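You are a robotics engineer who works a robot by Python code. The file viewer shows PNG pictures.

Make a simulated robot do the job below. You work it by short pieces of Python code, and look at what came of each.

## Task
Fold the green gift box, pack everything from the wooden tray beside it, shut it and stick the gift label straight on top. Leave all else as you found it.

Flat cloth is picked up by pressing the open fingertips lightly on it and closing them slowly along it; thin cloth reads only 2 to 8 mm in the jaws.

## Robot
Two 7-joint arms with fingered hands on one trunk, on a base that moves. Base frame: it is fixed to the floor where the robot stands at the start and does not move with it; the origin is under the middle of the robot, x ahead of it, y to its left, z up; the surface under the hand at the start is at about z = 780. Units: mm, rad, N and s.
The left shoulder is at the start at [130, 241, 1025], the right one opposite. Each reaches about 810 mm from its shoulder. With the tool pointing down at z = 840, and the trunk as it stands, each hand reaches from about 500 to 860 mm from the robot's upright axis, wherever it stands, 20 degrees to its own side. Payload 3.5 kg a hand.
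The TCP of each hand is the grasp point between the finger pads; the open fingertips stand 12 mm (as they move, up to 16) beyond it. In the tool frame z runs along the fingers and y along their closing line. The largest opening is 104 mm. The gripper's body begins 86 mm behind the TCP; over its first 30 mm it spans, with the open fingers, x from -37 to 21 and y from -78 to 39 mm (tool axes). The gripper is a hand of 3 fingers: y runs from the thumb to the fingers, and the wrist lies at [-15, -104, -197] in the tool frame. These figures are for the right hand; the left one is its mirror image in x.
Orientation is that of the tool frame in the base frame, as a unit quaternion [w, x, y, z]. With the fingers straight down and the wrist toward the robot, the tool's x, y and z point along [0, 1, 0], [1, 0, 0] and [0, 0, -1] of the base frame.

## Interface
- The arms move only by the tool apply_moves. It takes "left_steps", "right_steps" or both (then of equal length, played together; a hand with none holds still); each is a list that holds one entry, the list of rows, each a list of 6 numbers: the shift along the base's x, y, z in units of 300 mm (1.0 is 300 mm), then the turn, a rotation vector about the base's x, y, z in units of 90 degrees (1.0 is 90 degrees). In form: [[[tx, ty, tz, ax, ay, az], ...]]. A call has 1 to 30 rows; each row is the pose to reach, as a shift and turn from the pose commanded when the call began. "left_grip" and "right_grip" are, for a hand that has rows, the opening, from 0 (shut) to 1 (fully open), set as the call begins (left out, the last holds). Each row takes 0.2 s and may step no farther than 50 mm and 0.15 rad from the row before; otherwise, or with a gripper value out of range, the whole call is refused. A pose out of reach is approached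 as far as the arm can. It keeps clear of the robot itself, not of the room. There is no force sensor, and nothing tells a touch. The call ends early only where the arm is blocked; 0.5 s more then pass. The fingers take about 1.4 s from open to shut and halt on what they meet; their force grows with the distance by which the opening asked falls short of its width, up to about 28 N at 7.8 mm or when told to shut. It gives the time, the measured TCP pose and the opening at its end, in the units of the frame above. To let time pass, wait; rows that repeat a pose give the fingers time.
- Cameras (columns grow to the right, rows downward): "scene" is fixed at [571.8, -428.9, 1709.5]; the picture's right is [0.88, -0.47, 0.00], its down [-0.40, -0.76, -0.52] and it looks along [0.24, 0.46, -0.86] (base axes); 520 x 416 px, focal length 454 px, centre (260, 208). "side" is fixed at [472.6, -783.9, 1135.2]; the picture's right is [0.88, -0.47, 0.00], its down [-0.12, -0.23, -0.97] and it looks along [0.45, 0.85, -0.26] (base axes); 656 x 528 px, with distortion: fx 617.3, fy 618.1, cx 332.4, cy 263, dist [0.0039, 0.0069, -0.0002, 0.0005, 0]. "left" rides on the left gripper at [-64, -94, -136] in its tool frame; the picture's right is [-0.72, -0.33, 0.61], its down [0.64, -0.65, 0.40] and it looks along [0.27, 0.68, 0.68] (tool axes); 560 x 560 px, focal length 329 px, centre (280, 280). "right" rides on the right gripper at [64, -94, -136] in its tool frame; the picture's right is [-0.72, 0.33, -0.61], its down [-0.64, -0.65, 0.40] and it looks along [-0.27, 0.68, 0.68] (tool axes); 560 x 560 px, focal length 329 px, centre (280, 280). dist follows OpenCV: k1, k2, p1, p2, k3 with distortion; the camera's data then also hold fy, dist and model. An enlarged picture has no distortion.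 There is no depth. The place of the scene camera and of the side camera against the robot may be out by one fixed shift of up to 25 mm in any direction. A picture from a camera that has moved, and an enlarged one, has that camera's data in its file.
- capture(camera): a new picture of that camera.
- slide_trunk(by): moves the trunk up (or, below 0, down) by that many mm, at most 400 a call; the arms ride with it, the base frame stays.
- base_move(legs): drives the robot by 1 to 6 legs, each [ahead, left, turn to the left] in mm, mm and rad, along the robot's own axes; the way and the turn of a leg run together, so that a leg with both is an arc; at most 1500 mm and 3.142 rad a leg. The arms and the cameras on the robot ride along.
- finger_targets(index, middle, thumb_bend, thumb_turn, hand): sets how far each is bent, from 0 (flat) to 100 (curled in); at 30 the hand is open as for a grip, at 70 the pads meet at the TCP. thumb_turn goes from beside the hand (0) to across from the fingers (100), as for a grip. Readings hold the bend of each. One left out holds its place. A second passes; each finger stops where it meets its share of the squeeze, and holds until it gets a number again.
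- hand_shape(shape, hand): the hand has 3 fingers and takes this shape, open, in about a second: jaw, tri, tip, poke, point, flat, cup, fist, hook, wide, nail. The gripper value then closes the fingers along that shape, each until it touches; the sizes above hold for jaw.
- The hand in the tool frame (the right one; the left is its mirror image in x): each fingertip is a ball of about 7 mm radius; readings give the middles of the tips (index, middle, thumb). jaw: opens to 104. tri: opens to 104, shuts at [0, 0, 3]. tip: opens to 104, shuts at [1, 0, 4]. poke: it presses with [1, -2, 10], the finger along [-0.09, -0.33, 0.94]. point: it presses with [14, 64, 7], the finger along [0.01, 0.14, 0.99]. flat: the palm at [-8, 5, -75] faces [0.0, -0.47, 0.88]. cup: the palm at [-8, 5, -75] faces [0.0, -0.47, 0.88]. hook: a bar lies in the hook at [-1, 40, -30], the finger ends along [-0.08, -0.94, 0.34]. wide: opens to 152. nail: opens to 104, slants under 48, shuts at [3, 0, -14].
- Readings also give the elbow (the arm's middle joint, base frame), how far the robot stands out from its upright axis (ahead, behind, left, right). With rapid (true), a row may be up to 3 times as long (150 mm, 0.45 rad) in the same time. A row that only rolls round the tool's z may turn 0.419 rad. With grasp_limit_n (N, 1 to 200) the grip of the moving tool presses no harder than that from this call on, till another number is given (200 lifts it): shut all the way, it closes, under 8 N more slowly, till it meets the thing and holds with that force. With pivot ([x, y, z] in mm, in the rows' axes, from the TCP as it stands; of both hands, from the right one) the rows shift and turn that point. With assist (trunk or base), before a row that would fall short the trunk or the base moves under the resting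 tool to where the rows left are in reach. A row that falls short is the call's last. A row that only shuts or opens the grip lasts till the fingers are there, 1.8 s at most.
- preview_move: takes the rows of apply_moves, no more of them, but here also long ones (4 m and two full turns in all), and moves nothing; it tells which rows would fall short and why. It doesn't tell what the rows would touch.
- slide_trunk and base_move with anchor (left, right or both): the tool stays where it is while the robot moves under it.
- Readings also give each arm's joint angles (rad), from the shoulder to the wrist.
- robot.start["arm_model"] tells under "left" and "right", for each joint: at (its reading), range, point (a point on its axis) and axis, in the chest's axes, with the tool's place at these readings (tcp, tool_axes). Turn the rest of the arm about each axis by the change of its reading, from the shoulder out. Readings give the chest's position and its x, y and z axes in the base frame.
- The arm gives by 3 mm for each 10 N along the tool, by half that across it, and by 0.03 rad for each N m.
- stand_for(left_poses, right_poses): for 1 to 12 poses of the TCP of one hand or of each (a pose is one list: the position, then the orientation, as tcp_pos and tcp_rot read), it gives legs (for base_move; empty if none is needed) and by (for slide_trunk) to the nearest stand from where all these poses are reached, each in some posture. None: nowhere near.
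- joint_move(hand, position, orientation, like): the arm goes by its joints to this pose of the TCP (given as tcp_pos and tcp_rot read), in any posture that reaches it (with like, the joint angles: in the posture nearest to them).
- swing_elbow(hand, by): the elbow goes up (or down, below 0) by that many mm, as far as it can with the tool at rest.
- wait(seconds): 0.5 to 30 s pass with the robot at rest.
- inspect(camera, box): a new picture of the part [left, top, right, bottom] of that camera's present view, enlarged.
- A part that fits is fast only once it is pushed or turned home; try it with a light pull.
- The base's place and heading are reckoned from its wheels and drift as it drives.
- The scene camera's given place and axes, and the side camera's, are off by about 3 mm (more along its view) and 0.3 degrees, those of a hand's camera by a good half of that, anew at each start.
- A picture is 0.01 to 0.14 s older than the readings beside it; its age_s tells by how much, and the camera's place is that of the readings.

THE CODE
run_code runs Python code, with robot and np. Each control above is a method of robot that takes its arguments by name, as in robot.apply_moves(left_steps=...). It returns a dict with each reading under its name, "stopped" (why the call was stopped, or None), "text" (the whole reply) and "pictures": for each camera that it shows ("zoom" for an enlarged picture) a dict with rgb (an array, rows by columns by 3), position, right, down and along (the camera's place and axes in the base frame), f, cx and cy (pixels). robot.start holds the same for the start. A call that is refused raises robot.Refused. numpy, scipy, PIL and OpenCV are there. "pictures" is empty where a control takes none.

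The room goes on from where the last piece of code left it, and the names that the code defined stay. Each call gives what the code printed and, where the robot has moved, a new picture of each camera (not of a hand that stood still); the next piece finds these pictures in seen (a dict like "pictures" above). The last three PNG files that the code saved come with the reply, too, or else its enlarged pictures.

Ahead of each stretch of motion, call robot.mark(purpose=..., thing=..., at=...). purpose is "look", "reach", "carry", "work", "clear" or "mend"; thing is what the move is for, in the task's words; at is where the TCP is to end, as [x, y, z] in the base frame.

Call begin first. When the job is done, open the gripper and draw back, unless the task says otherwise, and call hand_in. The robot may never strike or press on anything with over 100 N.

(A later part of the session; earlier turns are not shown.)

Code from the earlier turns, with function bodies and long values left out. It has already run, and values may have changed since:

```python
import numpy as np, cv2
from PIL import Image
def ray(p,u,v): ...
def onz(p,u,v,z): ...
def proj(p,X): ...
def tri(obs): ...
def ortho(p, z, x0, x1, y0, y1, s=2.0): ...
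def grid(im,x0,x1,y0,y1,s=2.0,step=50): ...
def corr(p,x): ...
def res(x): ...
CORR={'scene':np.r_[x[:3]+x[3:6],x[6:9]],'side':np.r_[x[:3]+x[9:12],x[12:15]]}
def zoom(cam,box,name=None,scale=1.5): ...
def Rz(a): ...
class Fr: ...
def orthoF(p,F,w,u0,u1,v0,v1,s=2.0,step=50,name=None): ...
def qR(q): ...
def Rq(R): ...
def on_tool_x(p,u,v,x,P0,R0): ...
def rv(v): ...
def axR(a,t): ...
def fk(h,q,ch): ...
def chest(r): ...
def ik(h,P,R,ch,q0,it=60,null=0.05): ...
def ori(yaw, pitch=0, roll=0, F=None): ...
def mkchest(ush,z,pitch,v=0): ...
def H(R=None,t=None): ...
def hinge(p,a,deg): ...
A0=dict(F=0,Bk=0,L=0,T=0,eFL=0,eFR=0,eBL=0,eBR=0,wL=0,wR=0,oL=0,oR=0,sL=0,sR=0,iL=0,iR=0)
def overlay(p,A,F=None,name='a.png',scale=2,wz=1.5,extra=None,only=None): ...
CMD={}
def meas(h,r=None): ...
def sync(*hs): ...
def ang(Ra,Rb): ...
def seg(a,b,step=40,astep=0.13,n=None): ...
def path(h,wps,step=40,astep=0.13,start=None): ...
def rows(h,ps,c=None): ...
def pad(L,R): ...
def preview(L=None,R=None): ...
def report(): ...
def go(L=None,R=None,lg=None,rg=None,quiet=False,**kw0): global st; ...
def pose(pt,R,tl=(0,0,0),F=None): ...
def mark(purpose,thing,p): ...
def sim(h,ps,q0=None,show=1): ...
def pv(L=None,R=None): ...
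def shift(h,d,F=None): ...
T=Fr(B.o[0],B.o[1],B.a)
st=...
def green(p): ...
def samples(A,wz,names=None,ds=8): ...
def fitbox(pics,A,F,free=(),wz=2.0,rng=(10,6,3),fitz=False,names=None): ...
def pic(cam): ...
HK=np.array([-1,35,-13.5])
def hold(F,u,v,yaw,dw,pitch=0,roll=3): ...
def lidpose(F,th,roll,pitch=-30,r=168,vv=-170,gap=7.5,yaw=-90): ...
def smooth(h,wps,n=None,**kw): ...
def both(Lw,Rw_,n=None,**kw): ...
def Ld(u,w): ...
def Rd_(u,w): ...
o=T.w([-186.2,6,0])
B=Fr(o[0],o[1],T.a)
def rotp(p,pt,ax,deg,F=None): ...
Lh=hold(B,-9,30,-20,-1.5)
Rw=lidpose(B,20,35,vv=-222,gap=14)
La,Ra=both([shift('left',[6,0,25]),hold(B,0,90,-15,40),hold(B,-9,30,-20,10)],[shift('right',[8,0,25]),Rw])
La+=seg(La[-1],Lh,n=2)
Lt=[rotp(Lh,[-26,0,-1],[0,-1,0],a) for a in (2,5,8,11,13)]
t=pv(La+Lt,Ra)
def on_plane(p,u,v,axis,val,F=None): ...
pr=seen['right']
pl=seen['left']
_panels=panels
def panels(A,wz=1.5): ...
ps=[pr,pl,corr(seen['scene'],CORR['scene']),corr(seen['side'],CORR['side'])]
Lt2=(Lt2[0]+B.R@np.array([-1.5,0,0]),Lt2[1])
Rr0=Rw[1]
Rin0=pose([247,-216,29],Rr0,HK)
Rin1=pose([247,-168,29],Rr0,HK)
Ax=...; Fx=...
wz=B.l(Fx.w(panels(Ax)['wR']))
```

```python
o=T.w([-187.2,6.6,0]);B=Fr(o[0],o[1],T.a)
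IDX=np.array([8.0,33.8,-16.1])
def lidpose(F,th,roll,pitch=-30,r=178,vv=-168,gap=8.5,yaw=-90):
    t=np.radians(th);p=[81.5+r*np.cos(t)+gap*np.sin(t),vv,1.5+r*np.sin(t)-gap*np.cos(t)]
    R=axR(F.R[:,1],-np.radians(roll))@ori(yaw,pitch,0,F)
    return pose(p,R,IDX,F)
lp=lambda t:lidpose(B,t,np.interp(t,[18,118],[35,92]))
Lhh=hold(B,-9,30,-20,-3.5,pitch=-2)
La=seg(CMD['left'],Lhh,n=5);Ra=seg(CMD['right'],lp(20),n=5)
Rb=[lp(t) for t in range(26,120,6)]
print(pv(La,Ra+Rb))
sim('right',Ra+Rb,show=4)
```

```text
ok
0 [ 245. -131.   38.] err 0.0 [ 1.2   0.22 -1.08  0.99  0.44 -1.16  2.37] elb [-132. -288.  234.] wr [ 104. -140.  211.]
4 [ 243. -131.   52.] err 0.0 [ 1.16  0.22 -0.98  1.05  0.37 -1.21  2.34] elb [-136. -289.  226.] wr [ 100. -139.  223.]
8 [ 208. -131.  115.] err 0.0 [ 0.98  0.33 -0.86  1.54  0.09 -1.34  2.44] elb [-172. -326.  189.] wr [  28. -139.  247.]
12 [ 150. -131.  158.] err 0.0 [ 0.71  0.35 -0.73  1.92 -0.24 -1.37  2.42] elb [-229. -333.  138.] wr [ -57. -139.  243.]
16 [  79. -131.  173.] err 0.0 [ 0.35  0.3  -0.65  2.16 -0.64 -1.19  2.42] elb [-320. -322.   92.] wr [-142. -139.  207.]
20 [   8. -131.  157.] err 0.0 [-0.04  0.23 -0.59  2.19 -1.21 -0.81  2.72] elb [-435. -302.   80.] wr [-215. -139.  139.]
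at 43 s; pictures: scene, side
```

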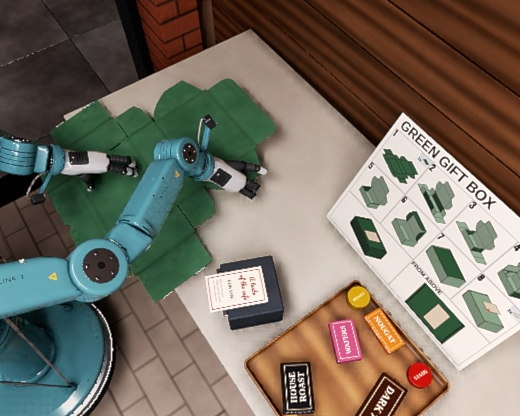

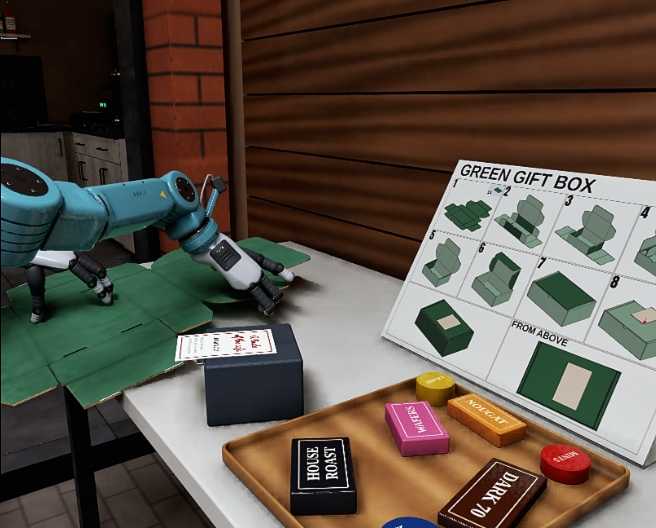

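```python
mark('work','green gift box: back wall',lp(110))
go(La,Ra+[lp(t) for t in range(25,51,5)])
def allp(): return [pic(c) for c in('right','left','scene','side')]
Fx,Ax=fitbox(allp(),dict(tilt=1,Bk=47),B,free=('tilt','Bk','L','wR'),rng=(20,12,5,3));print(B.l(st['right_elbow']))
overlay(pic('side'),Ax,Fx,name='a.png',scale=1.8);
```

```text
["left joints allow a turn about the tool's z of: [3.491, -1.047]", "right joints allow a turn about the tool's z of: [3.142, -2.094]"]
l tcp [-5.7 32.  11.1] meas-cmd [ 1.6 -0.4  3.2] rot [-0.3 -0.8 -0.3] open 95.8 q [0.71, 0.32, -0.97, 1.94, 0.22, -1.49, 0.69]
   tips [[47.0, 6.7, 7.9], [54.4, 21.7, 6.8], [-61.6, 53.0, 11.6]] [32.0, 30.0, 34.0, 97.0]
r tcp [ 194.2 -133.2  129.4] meas-cmd [-1.  -2.5  1.6] rot [ 0.4 -0.  -0.2] open 39.8 q [1.13, 0.48, -1.15, 1.65, 0.18, -1.34, 2.7]
   tips [[199.1, -170.4, 134.6], [195.4, -170.2, 114.3], [213.5, -196.3, 175.4]] [60.0, 53.0, 78.0, 13.0]
n [18, 51, 312, 229] med 0.76 in T [-187.2    9.2   -0. ] 0.48 {'tilt': np.float64(-0.3), 'Bk': np.float64(42.2), 'L': np.float64(9.3), 'wR': np.float64(11.0)}
[-159.26641133 -362.64662615  225.3       ]
at 51 s; pictures: scene, right, left, side, a.png
```

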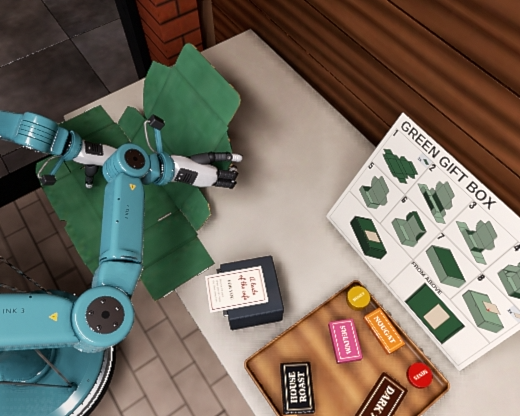

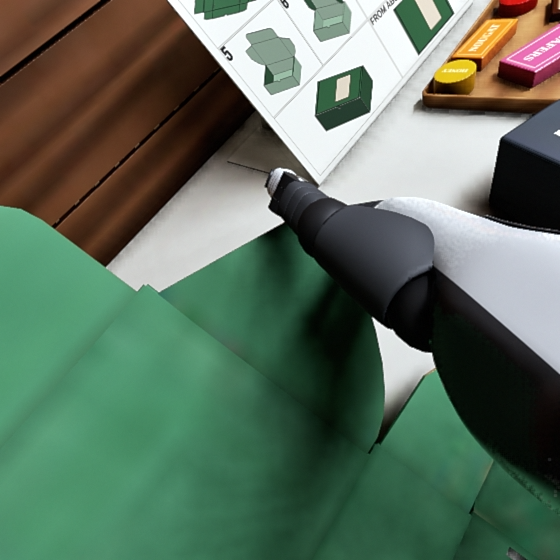

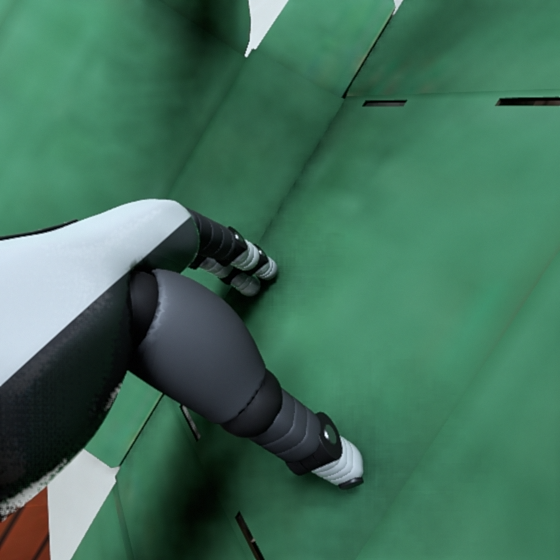

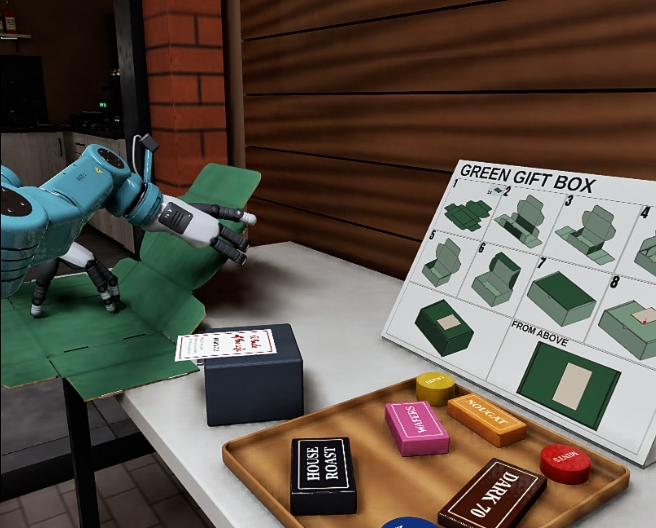

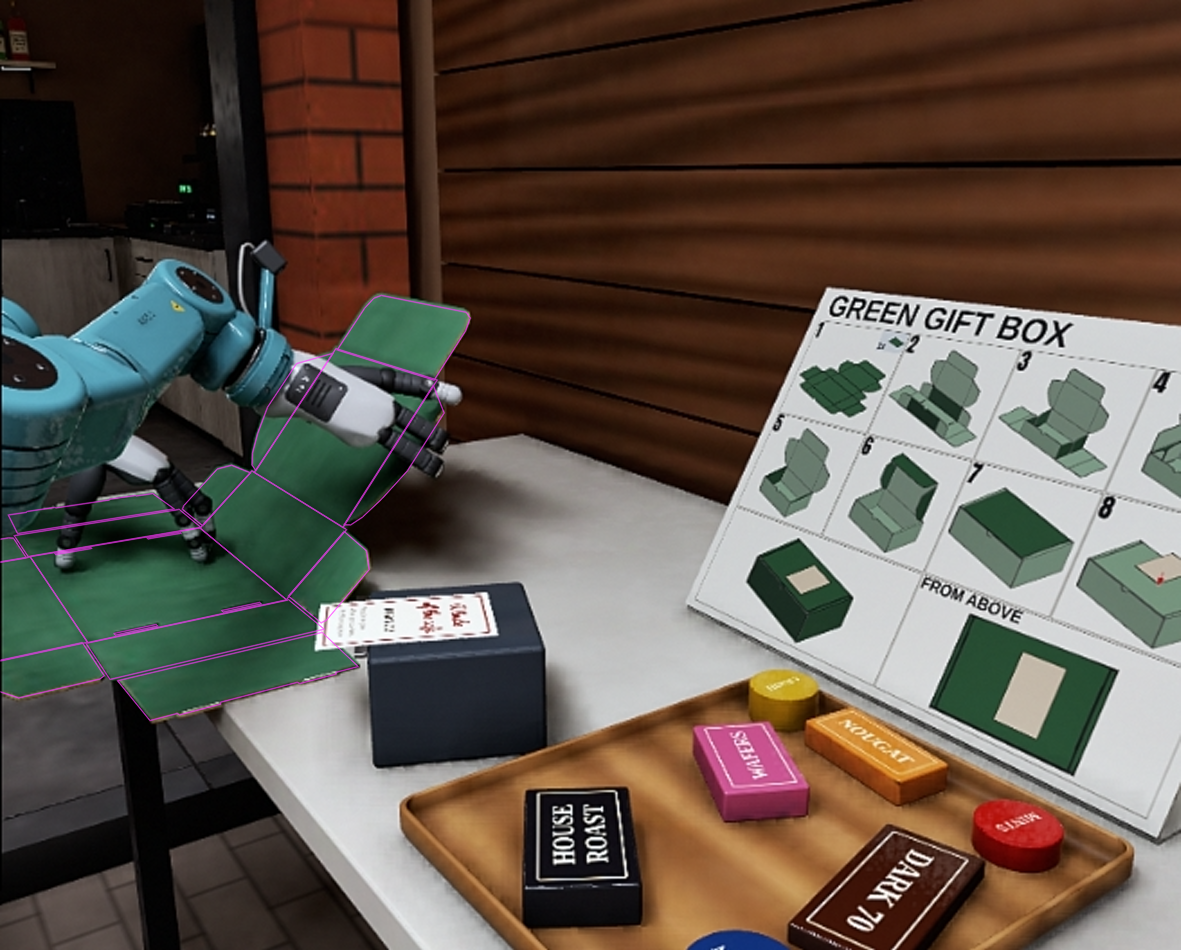

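```python
B=Fx
Lhh=hold(B,-24,27,-20,-3.5,pitch=-2)
Rb=[lp(t) for t in range(55,111,5)]
La=seg(CMD['left'],Lhh,n=5)
t=pv(La,Rb);print(t)
if t=='ok':
    go(La,Rb)
    Fx,Ax=fitbox(allp(),dict(tilt=0,Bk=100,L=12,wR=12),B,free=('tilt','Bk','L','wR'),rng=(20,12,5,3));print(B.l(st['right_elbow']))
    overlay(pic('side'),Ax,Fx,name='a.png',scale=1.8);
```

```text
ok
["left joints allow a turn about the tool's z of: [3.665, -1.047]", "right joints allow a turn about the tool's z of: [1.92, -4.887]"]
l tcp [-22.   29.   12.1] meas-cmd [ 0.3 -0.4  4.2] rot [-0.4 -0.7 -0.3] open 96.1 q [0.69, 0.32, -0.98, 1.99, 0.19, -1.53, 0.71]
   tips [[30.7, 3.8, 8.9], [36.7, 19.7, 7.6], [-77.9, 50.1, 12.7]] [32.0, 31.0, 33.0, 97.0]
r tcp [  24.7 -129.9  165.1] meas-cmd [-0.6  0.8  1.3] rot [0.  0.2 0. ] open 39.8 q [0.3, 0.49, -0.9, 2.21, -0.97, -1.21, 2.8]
   tips [[25.8, -167.1, 172.3], [34.1, -167.0, 153.4], [14.9, -192.7, 214.4]] [60.0, 53.0, 78.0, 13.0]
n [13, 39, 460, 290] med 0.82 in T [-203.7   14.    -0. ] -5.85 {'tilt': np.float64(0.0), 'Bk': np.float64(91.6), 'L': np.float64(9.0), 'wR': np.float64(7.4)}
[-341.88858825 -366.56353631  103.90096588]
at 61 s; pictures: scene, right, left, side, a.png
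```

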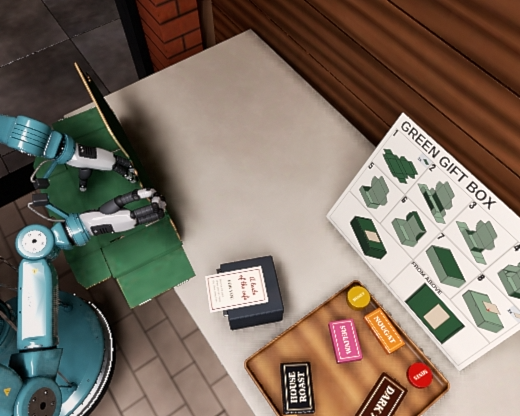

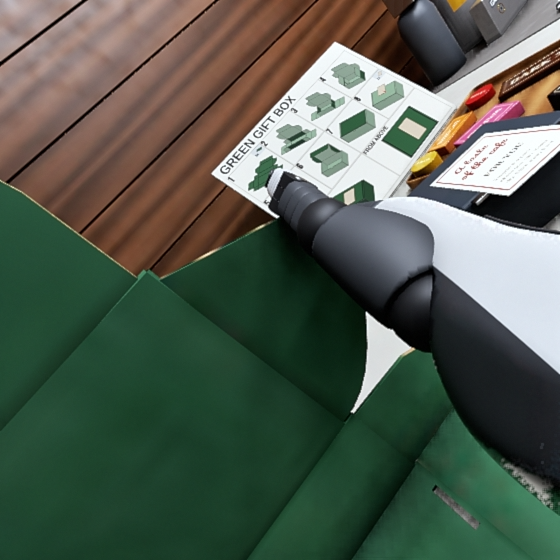

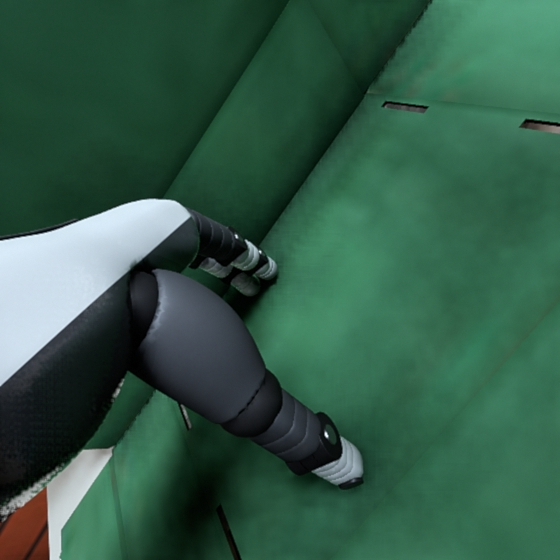

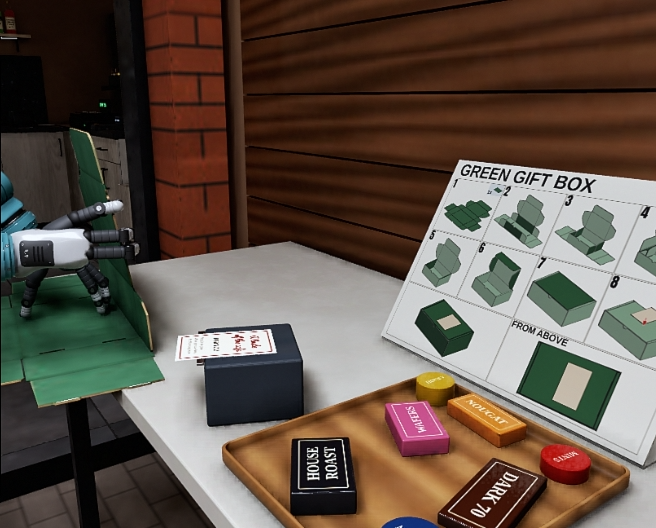

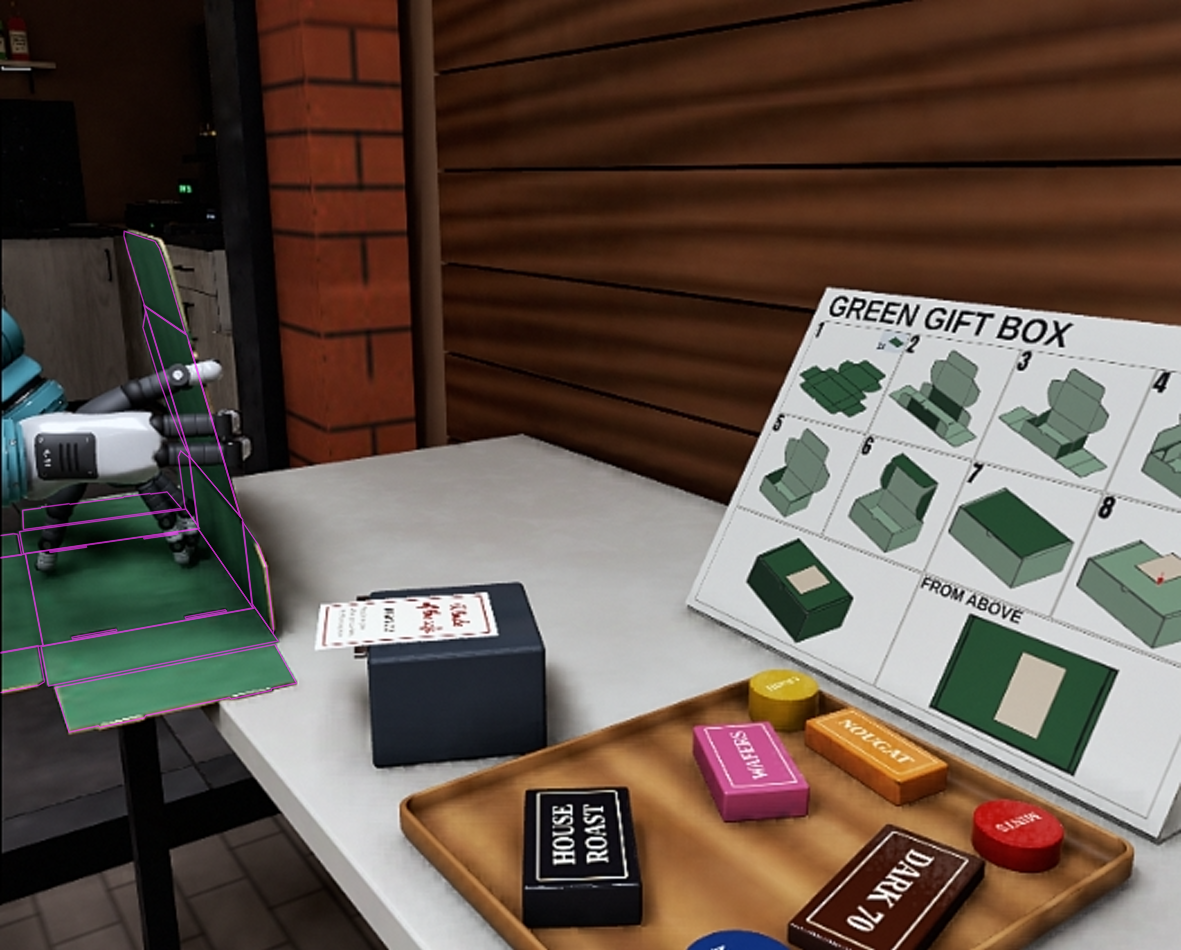

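```python
B=Fx
c0=CMD['right'];tipw=c0[0]+c0[1]@IDX;print(np.round(B.l(tipw),1))
def tiparc(deg,dv=0):
    X=rotp((tipw,c0[1]),[81.5,0,1.5],[0,-1,0],deg)[0]+B.R@np.array([0,dv,0])
    return (X-c0[1]@IDX,c0[1])
Rb=[tiparc(a) for a in(4,8,11,12)]
Rc=[tiparc(a) for a in(7,0,-7,-14,-21)]+[tiparc(-25,-12),tiparc(-26,-32),tiparc(-26,-45)]
t=pv(None,Rb+Rc);print(t)
if t=='ok':
    go(None,Rb,quiet=True);p1=[pic('scene'),pic('side')]
    mark('clear','green gift box: back wall',Rc[-1])
    go(None,Rc)
    fitbox(p1,dict(Bk=102,L=9,wR=7),B,free=('Bk','L','wR'),rng=(12,5,3))
    Fx,Ax=fitbox(allp(),dict(Bk=86,L=1,wR=0),B,free=('tilt','Bk','L','wR'),rng=(24,12,5,3));print(B.l(st['right_elbow']))
    overlay(pic('side'),Ax,Fx,name='a.png',scale=1.8);
```

```text
[  63.9 -166.9  171.7]
ok
["right joints allow a turn about the tool's z of: [2.443, -5.061]"]
l tcp [-6.7 23.4 12.2] meas-cmd [ 1.7 -0.3  4.3] rot [-0.4 -0.6 -0.3] open 96.1 q [0.69, 0.32, -0.98, 1.99, 0.19, -1.53, 0.71]
   tips [[48.5, 4.1, 8.9], [53.4, 20.0, 8.3], [-64.6, 38.2, 12.9]] [32.0, 30.0, 33.0, 97.0]
r tcp [ 134.1 -176.7  155.2] meas-cmd [ 1.2 -1.5  0.9] rot [0.1 0.2 0.1] open 39.8 q [0.24, 0.38, -0.5, 2.03, -0.81, -0.82, 2.66]
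   tips [[141.1, -213.6, 162.9], [147.6, -211.0, 144.6], [131.4, -240.3, 204.4]] [60.0, 53.0, 78.0, 13.0]
n [449, 361] med 0.97 in T [-203.8   14.8   -0. ] -6.2 {'Bk': np.float64(96.2), 'L': np.float64(20.2), 'wR': np.float64(8.1)}
n [6, 38, 275, 113] med 0.79 in T [-202.9   14.9   -0. ] -6.29 {'tilt': np.float64(-1.1), 'Bk': np.float64(99.8), 'L': np.float64(-5.4), 'wR': np.float64(-31.0)}
[-296.08053177 -382.79485491   91.20098337]
at 75 s; pictures: scene, right, side, a.png
```

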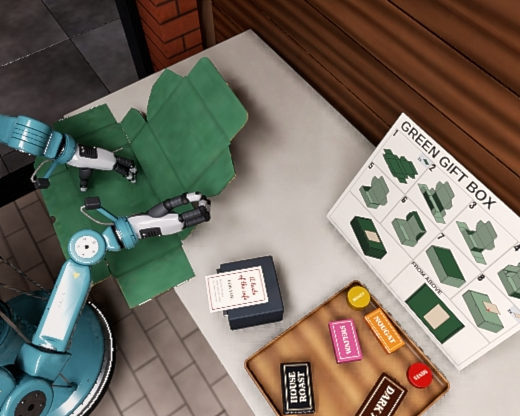

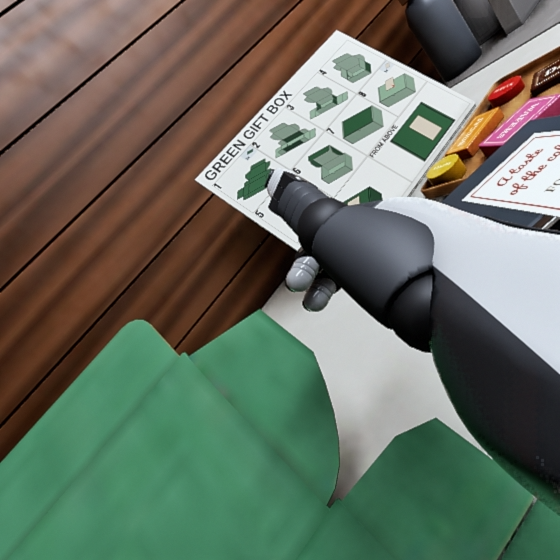

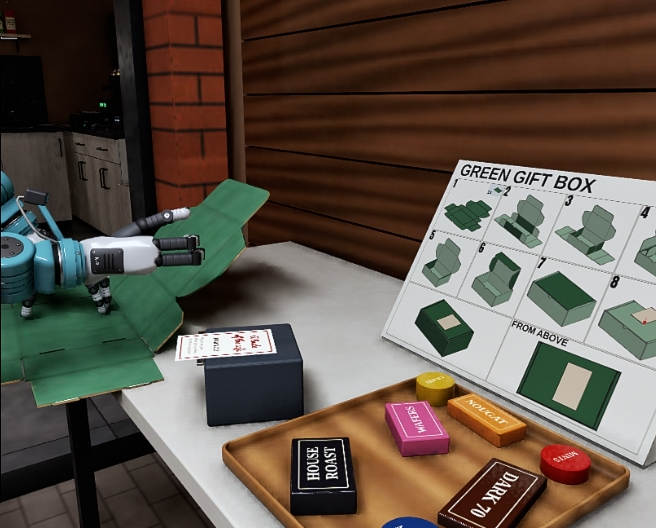

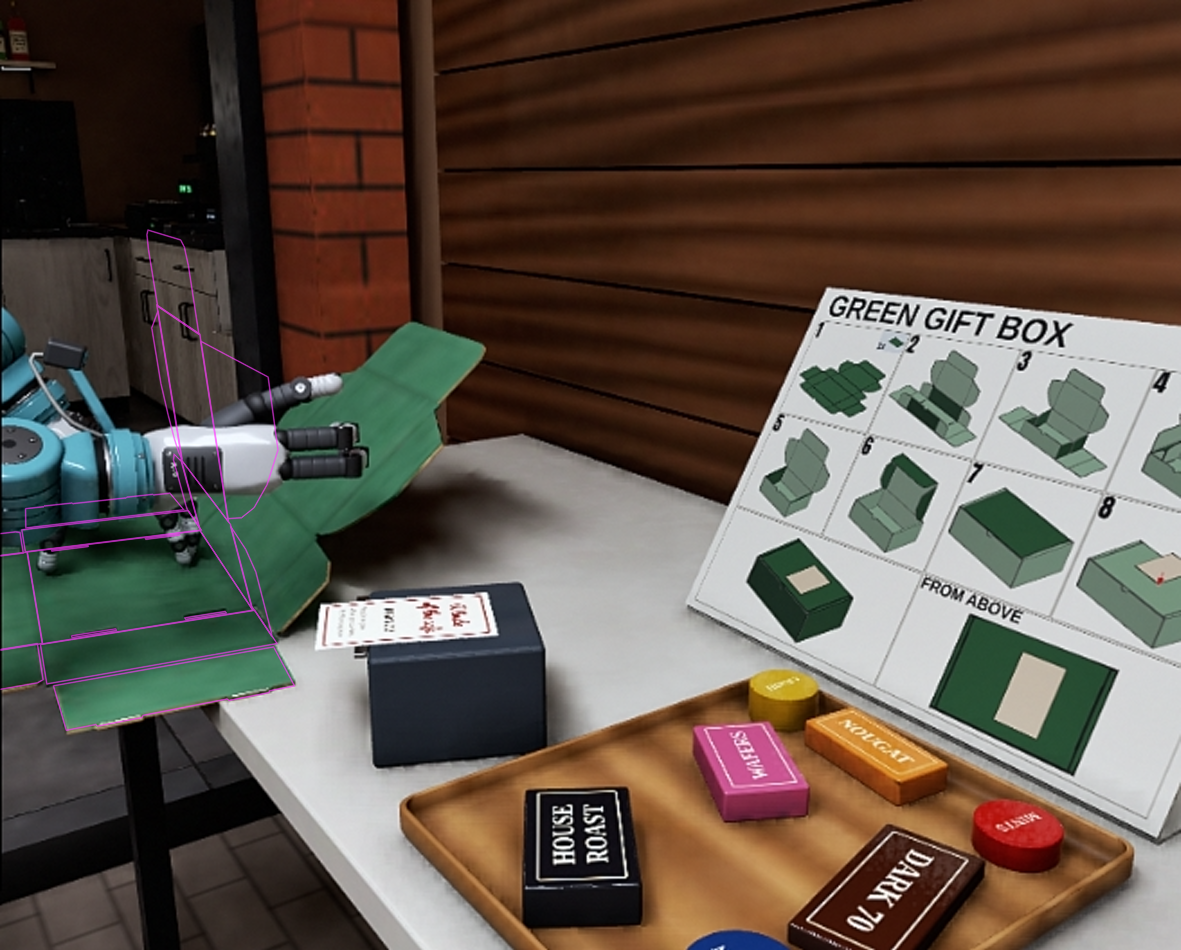

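```python
ps=[seen['right'],corr(seen['scene'],CORR['scene']),corr(seen['side'],CORR['side'])]
Fx,Ax=fitbox(ps,dict(Bk=42,L=-5,wR=0),B,free=('Bk','L','wR','T'),rng=(24,12,5,3))
overlay(ps[2],Ax,Fx,name='a.png',scale=1.8);
overlay(p1[1],dict(Bk=96.2,L=20.2,wR=8),Fx,name='b.png',scale=1.8);
```

```text
n [65, 296, 219] med 0.77 in T [-204.    12.3   -0. ] -6.32 {'Bk': np.float64(41.4), 'L': np.float64(-0.1), 'wR': np.float64(-0.5), 'T': np.float64(-1.6)}
at 75 s; pictures: a.png, b.png
```

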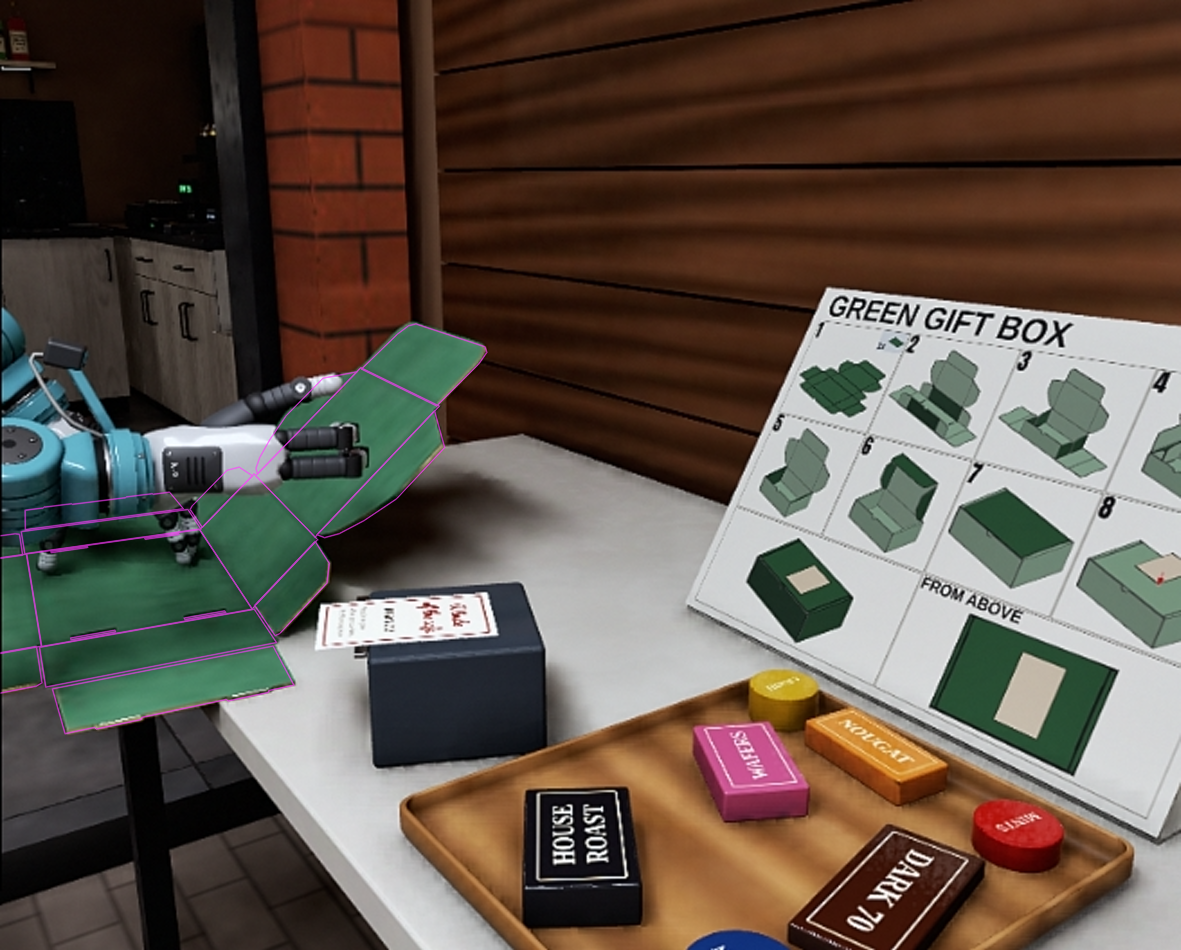

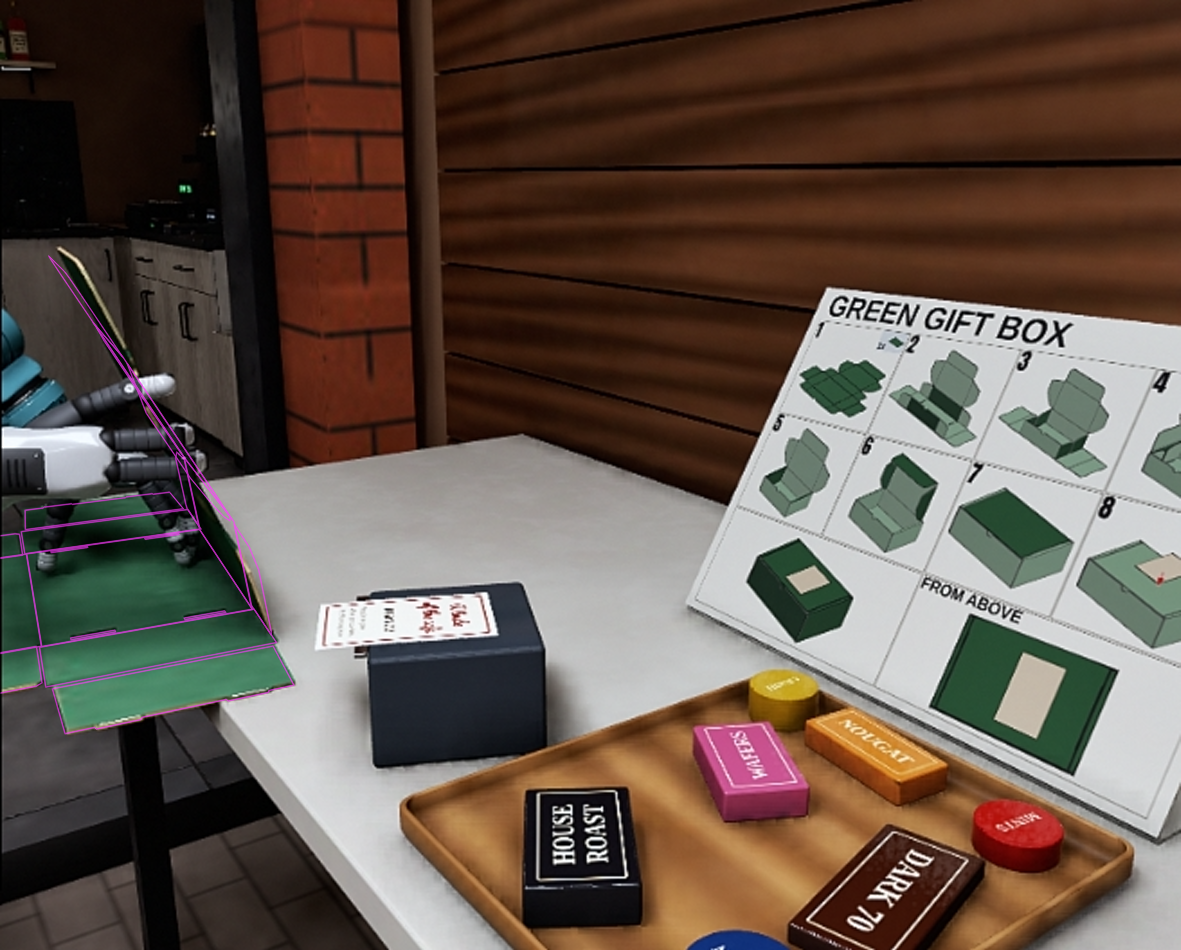

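```python
B=Fx;AX=dict(Bk=41.4)
Lup=pose([-75,45,70],ori(-28,12,0))
La=smooth('left',[shift('left',[0,0,22]),Lup])
t=pv(La);print(t)
if t=='ok':
    mark('reach','green gift box: base',Lup)
    go(La)
    st=robot.hand_shape(shape='flat',hand='left')
    st=robot.hand_shape(shape='point',hand='right')
    print(st['left_fingertips'],st['right_fingertips'],st['left_bend'],st['right_bend'])
    zp=zoom('side',[0,170,240,330],'a.png');zq=zoom('scene',[40,120,230,270],'b.png',2)
```

```text
ok
["left joints allow a turn about the tool's z of: [5.411, -1.222]"]
l tcp [-75.8  43.9  70.2] meas-cmd [-0.8 -1.1  0.2] rot [-0.1 -0.1 -0.1] open 96.1 q [0.55, 0.65, -0.93, 2.44, 0.25, -1.31, 0.64]
   tips [[-27.9, 12.1, 80.8], [-19.0, 26.0, 79.6], [-127.1, 71.7, 57.0]] [32.0, 30.0, 33.0, 97.0]
r tcp [ 136.  -173.5  154.9] meas-cmd [ 1.6 -1.2  0.6] rot [ 0.1  0.3 -0.1] open 39.8 q [0.24, 0.37, -0.51, 2.03, -0.82, -0.82, 2.66]
   tips [[143.2, -210.4, 162.6], [149.7, -207.7, 144.3], [133.7, -237.1, 204.1]] [60.0, 53.0, 78.0, 13.0]
[[-11.0, 92.4, -21.5], [11.2, 106.7, -19.1], [-39.5, 56.9, -46.7]] [[14.3, 63.7, -1.0], [-10.5, -6.6, -53.7], [17.5, 34.7, -29.2]] [1.0, 0.0, 70.0, 0.0] [28.0, 98.0, 99.0, 63.0]
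at 82 s; pictures: scene, right, left, side, a.png, b.png
```

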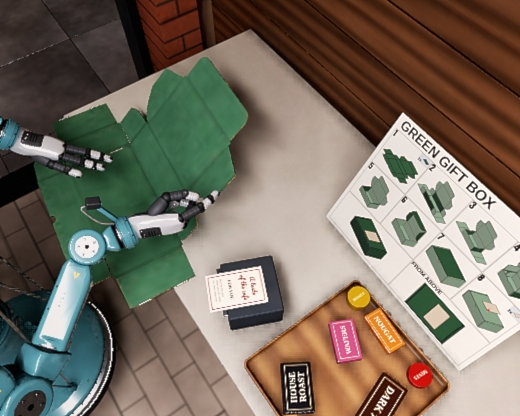

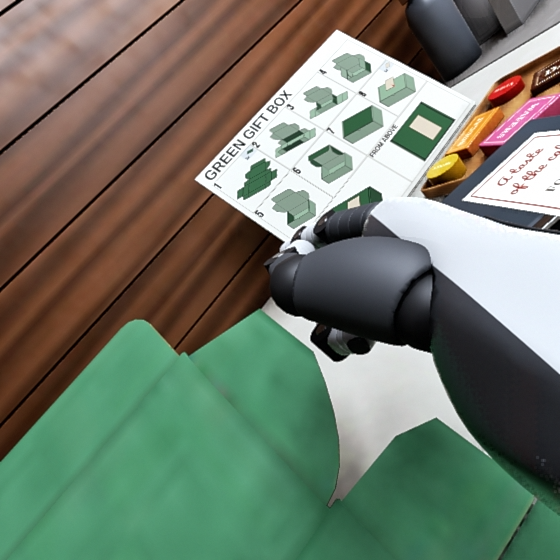

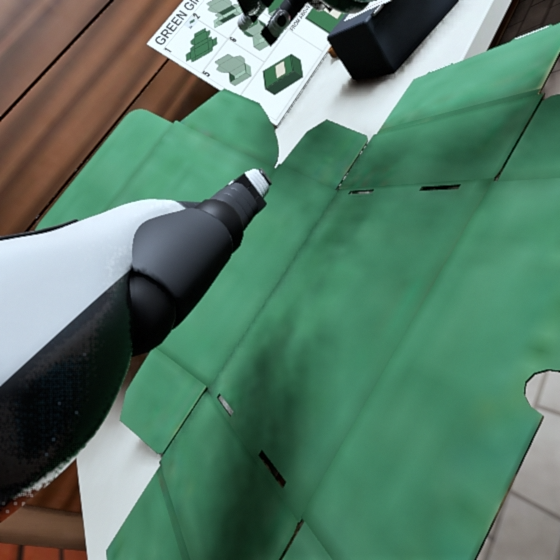

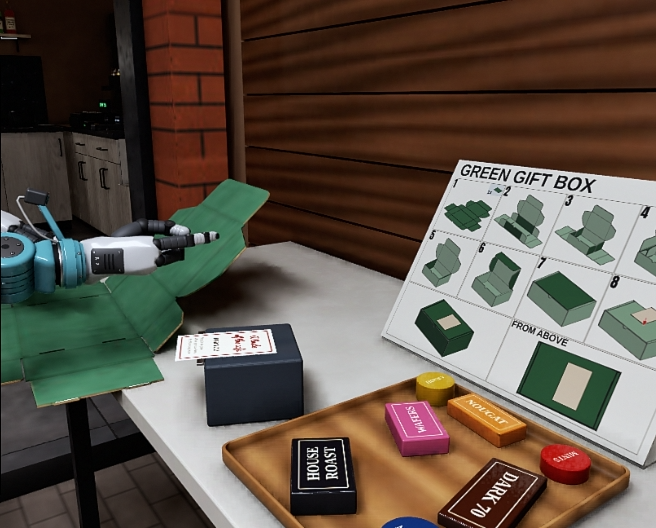

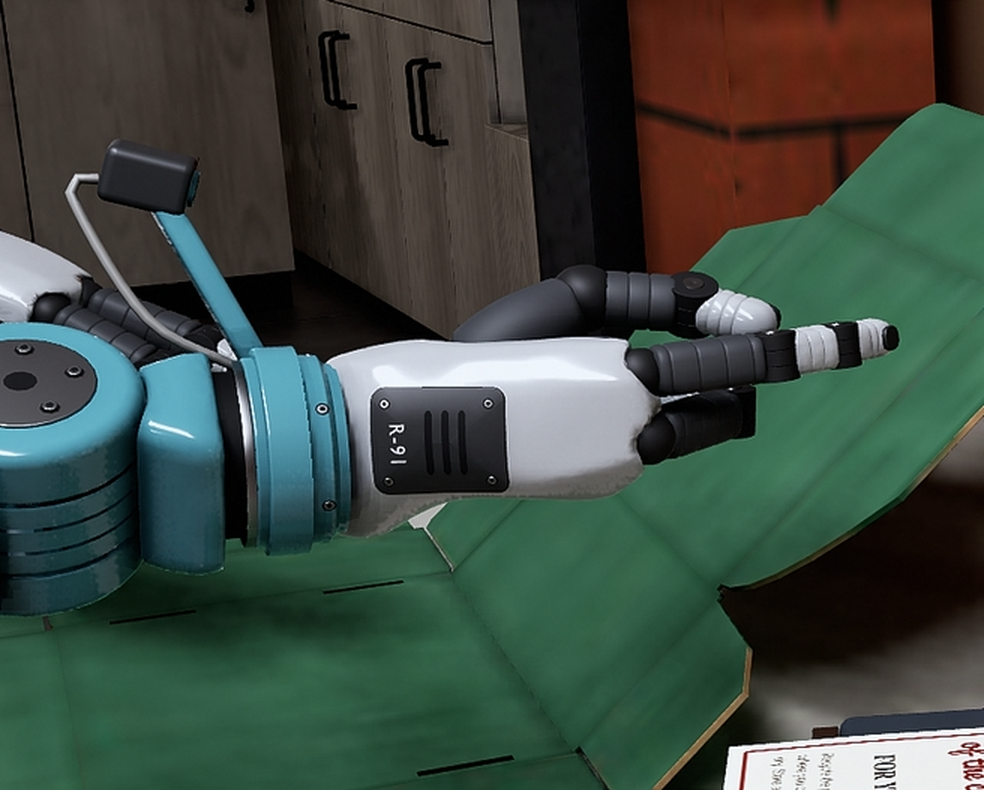

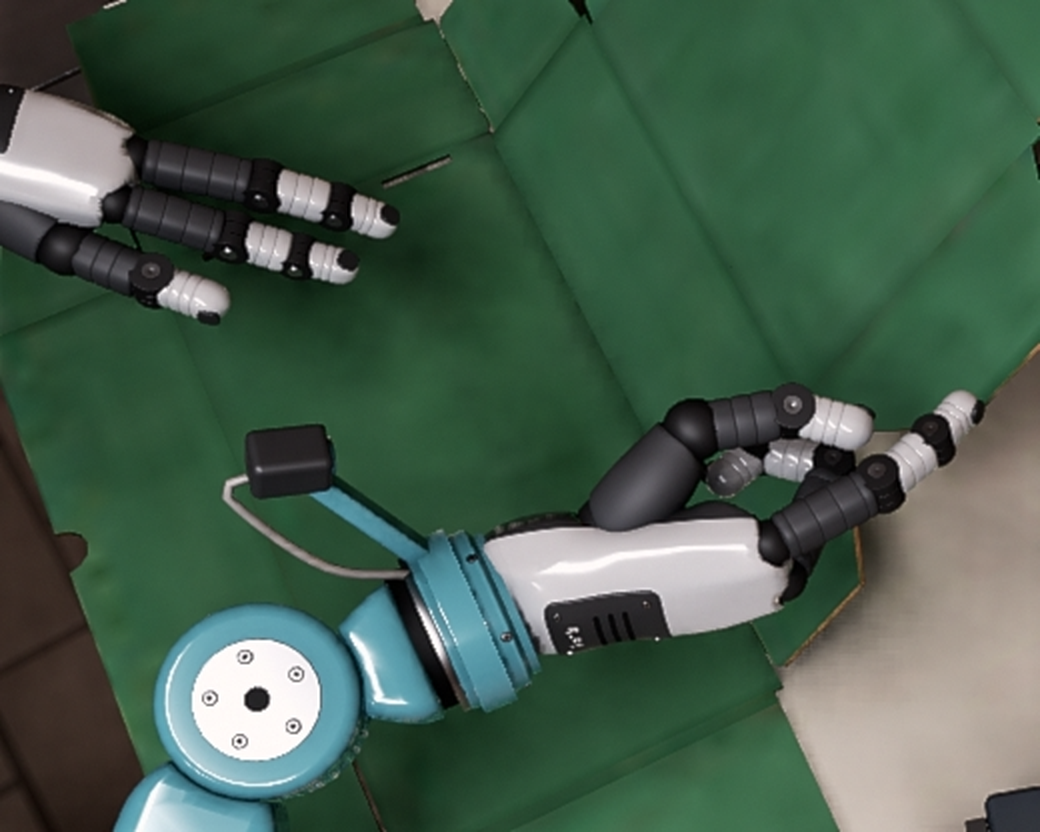

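```python
P1,R1=meas('right')
J={}
for n,(a,b) in dict(itip=((962,408),(880,336)),idip=((932,430),(848,342)),ipip=((880,475),(782,354)),imcp=((772,545),(648,370)),ttip=((855,425),(757,315)),tip_=((793,410),(692,300)),tmp=((690,425),(582,290)),tbase=((610,510),(480,335)),mmcp=((792,585),(655,440)),mpip=((832,465),(740,410)),cam=((290,462),(150,178))).items():
    X,e=tri([(zq,a[0]/2,a[1]/2),(zp,b[0]/1.5,b[1]/1.5)]);J[n]=R1.T@(X-P1);print(n,np.round(J[n],1),e)
off=np.array([14.3,63.7,-1.0])-J['itip'];print(off)
for a,b in(('imcp','ipip'),('ipip','idip'),('idip','itip'),('tbase','tmp'),('tmp','tip_'),('tip_','ttip'),('mmcp','mpip')):print(a,b,round(np.linalg.norm(J[a]-J[b]),1))
```

```text
itip [19.6 65.1 -0. ] [1.2, 1.2]
idip [ 18.8  60.  -12.5] [1.8, 1.8]
ipip [ 17.8  51.6 -37.2] [1.5, 1.5]
imcp [ 16.9  30.9 -79. ] [1.3, 1.3]
ttip [ 27.9  36.4 -28.5] [0.3, 0.3]
tip_ [ 31.5  14.6 -34.6] [0.0, 0.0]
tmp [ 35.1 -12.9 -57.5] [0.5, 0.5]
tbase [ 24.3 -24.1 -94.4] [1.3, 1.3]
mmcp [ -5.1  36.1 -80.7] [0.1, 0.1]
mpip [ -6.6  25.4 -27.6] [2.4, 2.4]
cam [  73.  -105.6 -146.4] [0.5, 0.5]
[-5.25659082 -1.40991669 -0.96252017]
imcp ipip 46.6
ipip idip 26.1
idip itip 13.5
tbase tmp 40.0
tmp tip_ 36.0
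tip_ ttip 22.9
mmcp mpip 54.3
at 82 s; pictures: none, as the robot has not moved
```

```python
for c in CORR: CORR[c][2]-=3
T=Fr(T.o[0],T.o[1],T.a,780.3);B=Fr(B.o[0],B.o[1],B.a,780.3)
def fixp(cam,p):
    if cam in CORR: return corr(p,CORR[cam])
    q=dict(p);q['position']=np.array(p['position'])+meas(cam)[1]@np.array([0,0,3.]);return q
def pic(cam): return fixp(cam,robot.capture(camera=cam)['pictures'][cam])
def zoom(cam,box,name=None,scale=1.5):
    p=fixp(cam,robot.inspect(camera=cam,box=[int(b) for b in box])["pictures"]["zoom"])
    if name:
        im=Image.fromarray(p["rgb"]);im.resize((int(im.width*scale),int(im.height*scale)),Image.LANCZOS).save(name)
    return p
def seenp(*cs): return [fixp(c,seen[c]) for c in (cs or seen.keys()) if c in seen and c!='zoom']
def chain(m,tip,L,k,sgn):
    d=tip-m;D=np.linalg.norm(d[1:]);best=None
    for b in np.radians(np.arange(0,125,1.0)):
        a=np.array([0,b,b+k*b])*sgn;v=np.c_[np.sin(a),np.cos(a)]*np.array(L)[:,None];e=v.sum(0)
        if best is None or abs(np.linalg.norm(e)-D)<best[0]:best=(abs(np.linalg.norm(e)-D),a,e)
    _,a,e=best;a=a+np.arctan2(d[1],d[2])-np.arctan2(e[0],e[1]);v=np.cumsum(np.c_[np.sin(a),np.cos(a)]*np.array(L)[:,None],0)
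    f=np.cumsum(L)/sum(L);return [m]+[np.r_[m[0]+d[0]*f[i],m[1:]+v[i]] for i in range(2)]+[tip]
def handmodel(h,tips):
    t=np.array(tips,float).copy();s=1 if h=='right' else -1;t[:,0]*=s;S_=[]
    def cap(a,b,r0,r1,n):
        a=np.array(a,float);b=np.array(b,float);k=max(2,int(np.linalg.norm(b-a)/(0.8*min(r0,r1)))+1)
        for f in np.linspace(0,1,k):S_.append((a+(b-a)*f,r0+(r1-r0)*f,n))
    for n,m,L,tp in(('idx',[12,29.5,-80],[46.6,26,15.5],t[0]),('mid',[-11,35,-82],[52,29,16],t[1])):
        j=chain(np.array(m,float),tp,L,0.9,-1);cap(j[0],j[1],10.5,10,n+'1');cap(j[1],j[2],9.5,8.5,n+'2');cap(j[2],j[3],8,7.3,n+'3')
    m=np.array([8+0.25*t[2][0],-28,-95.]);j=chain(m,t[2],[40,36,24],1.0,1)
    if t[2][0]>10:
        for q in j[1:3]:q[0]+=12
    cap(j[0],j[1],17,13,'th1');cap(j[1],j[2],11,10,'th2');cap(j[2],j[3],9,8.2,'th3')
    for x in(-12,8):cap([x,22,-90],[x,-35,-118],15,22,'palm');cap([x-5,-35,-118],[x-8,-52,-126],22,24,'palm')
    cap([-15,-65,-145],[-15,-85,-172],35,38,'flange');S_.append((np.array([-15,-104,-197.]),58,'wrist'))
    cap([64,-94,-136],[70,-110,-152],17,18,'cam');cap([60,-98,-142],[18,-72,-150],6,6,'cam')
    C=np.array([x[0] for x in S_]);C[:,0]*=s
    return C,np.array([x[1] for x in S_]),[x[2] for x in S_]
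def polydist(X,poly):
    c=poly.mean(0);U,_,Vt=np.linalg.svd(poly-c);q=(X-c)@Vt.T;p=((poly-c)@Vt.T)[:,:2];a=p;b=np.roll(p,-1,0);ab=b-a
    w=q[:,None,:2]-a[None];tt=np.clip((w*ab).sum(-1)/(ab*ab).sum(-1),0,1);de=np.linalg.norm(w-tt[...,None]*ab,axis=-1).min(1)
    cond=((a[None,:,1]>q[:,None,1])!=(b[None,:,1]>q[:,None,1]))&(q[:,None,0]<a[None,:,0]+(q[:,None,1]-a[None,:,1])*ab[None,:,0]/(ab[None,:,1]+1e-12))
    de[cond.sum(1)%2==1]=0
    return np.hypot(de,np.maximum(np.abs(q[:,2])-1.5,0))
def boxdist(X,lo,hi): return np.linalg.norm(np.maximum(np.maximum(lo-X,X-hi),0),axis=1)
o=T.w([-138,-377.5,0]);DF=Fr(o[0],o[1],T.a+np.radians(-24.6),780.3)   # label stand: origin at the middle of its front face
OBST={'table':(T,[-213,-900,-40],[405,322,0]),'stand':(DF,[0,-60,0],[109,60,77]),'label':(DF,[-34,-39,70],[0,39,78])}
def clear(hm,p,A,F=None,other=None,skip=(),k=4,obst=None):
    F=F or B;C,r,nm=hm;X=p[0]+C@p[1].T;out={}
    def put(n,d):
        for i in np.argsort(d)[:25]:
            if (nm[i],n) in skip or n in skip: continue
            if n not in out: out[n]=(round(float(d[i])),nm[i])
    if A is not None:
        Xl=F.l(X)
        for n,poly in panels(A).items():
            if not n.startswith('slot'): put(n,polydist(Xl,poly)-r)
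    for n,(Fo,lo,hi) in {**OBST,**(obst or {})}.items(): put(n,boxdist(Fo.l(X),np.array(lo),np.array(hi))-r)
    if other:
        (C2,r2,nm2),p2=other;X2=p2[0]+C2@p2[1].T;D=np.linalg.norm(X[:,None]-X2[None],axis=-1)-r[:,None]-r2[None]
        i,j=np.unravel_index(D.argmin(),D.shape);out['other:'+nm2[j]]=(round(float(D[i,j])),nm[i])
    return ' '.join(f"{n}/{v[1]}:{v[0]}" for n,v in sorted(out.items(),key=lambda x:x[1][0])[:k])
HP=handmodel('right',st['right_fingertips']);HF=handmodel('left',st['left_fingertips'])
PT=np.array(st['right_fingertips'][0]);FM=np.array(st['left_fingertips'][1])
Lf=pose([42,8,10.3],ori(-30,18,0),FM)
def wingp(th,L=8,wR=8,vv=-166,a=88):
    # fingertip behind the right wing
    M=hinge([81.5,0,1.5],[0,-1,0],th)@hinge([161.5,0,1.5],[0,-1,0],L)@hinge([0,-117,1.5],[-1,0,0],wR)
    return (M@np.array([161.5+a,vv,1.5-8.8,1]))[:3]
def wR_(th):
    R=axR(B.R[:,1],-np.radians(np.interp(th,[41,140],[-25,15])))@ori(20,0,np.interp(th,[41,140],[75,68]))
    return R
for th in(41,60,80,100,120,135,150):
    e=min(8,(th-41)/4);p=pose(wingp(th,e,e),wR_(th),PT);A=dict(Bk=th,L=e,wR=e)
    print(th,np.round(wingp(th,e,e)),'R',clear(HP,p,A,other=(HF,Lf),skip=[('idx3','wR')]),'| L',clear(HF,Lf,A,skip=['base','table']))
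print(np.round(B.l(Lf[0]+np.array(st['left_fingertips'])@Lf[1].T),1))
```

```text
41 [ 214. -166.  105.] R wR/idx2:1 stand/wrist:29 label/wrist:37 L/idx3:41 | L F/th1:8 Bk/mid3:32 eFL/palm:38 oL/palm:46
60 [ 163. -167.  148.] R wR/idx2:4 L/idx3:41 label/wrist:65 stand/wrist:67 | L F/th1:8 Bk/mid3:32 eFL/palm:38 oL/palm:46
80 [ 100. -167.  168.] R wR/idx2:6 L/idx3:41 T/idx3:81 eBR/mid1:84 | L F/th1:8 Bk/mid3:32 eFL/palm:38 oL/palm:46
100 [  42. -167.  165.] R wR/th3:5 L/idx3:41 T/idx3:81 eBR/idx3:86 | L F/th1:8 Bk/mid3:29 eFL/palm:38 oL/palm:46
120 [ -11. -167.  141.] R wR/th3:5 L/idx3:41 T/idx3:81 eBR/idx3:86 | L F/th1:8 Bk/mid3:21 L/mid1:36 eFL/palm:38
135 [ -44. -167.  113.] R wR/th3:5 L/idx3:41 T/idx3:81 iR/mid2:81 | L F/th1:8 Bk/mid2:11 L/mid1:16 T/wrist:22
150 [ -69. -167.   76.] R wR/idx2:8 L/idx3:41 oR/mid1:46 iR/mid1:46 | L T/wrist:-32 L/flange:-17 wL/flange:-15 Bk/mid1:-5
[[ 18.5  -4.1   8.2]
 [ 42.    8.   10.3]
 [-31.8  -8.   21.2]]
at 82 s; pictures: none, as the robot has not moved
```

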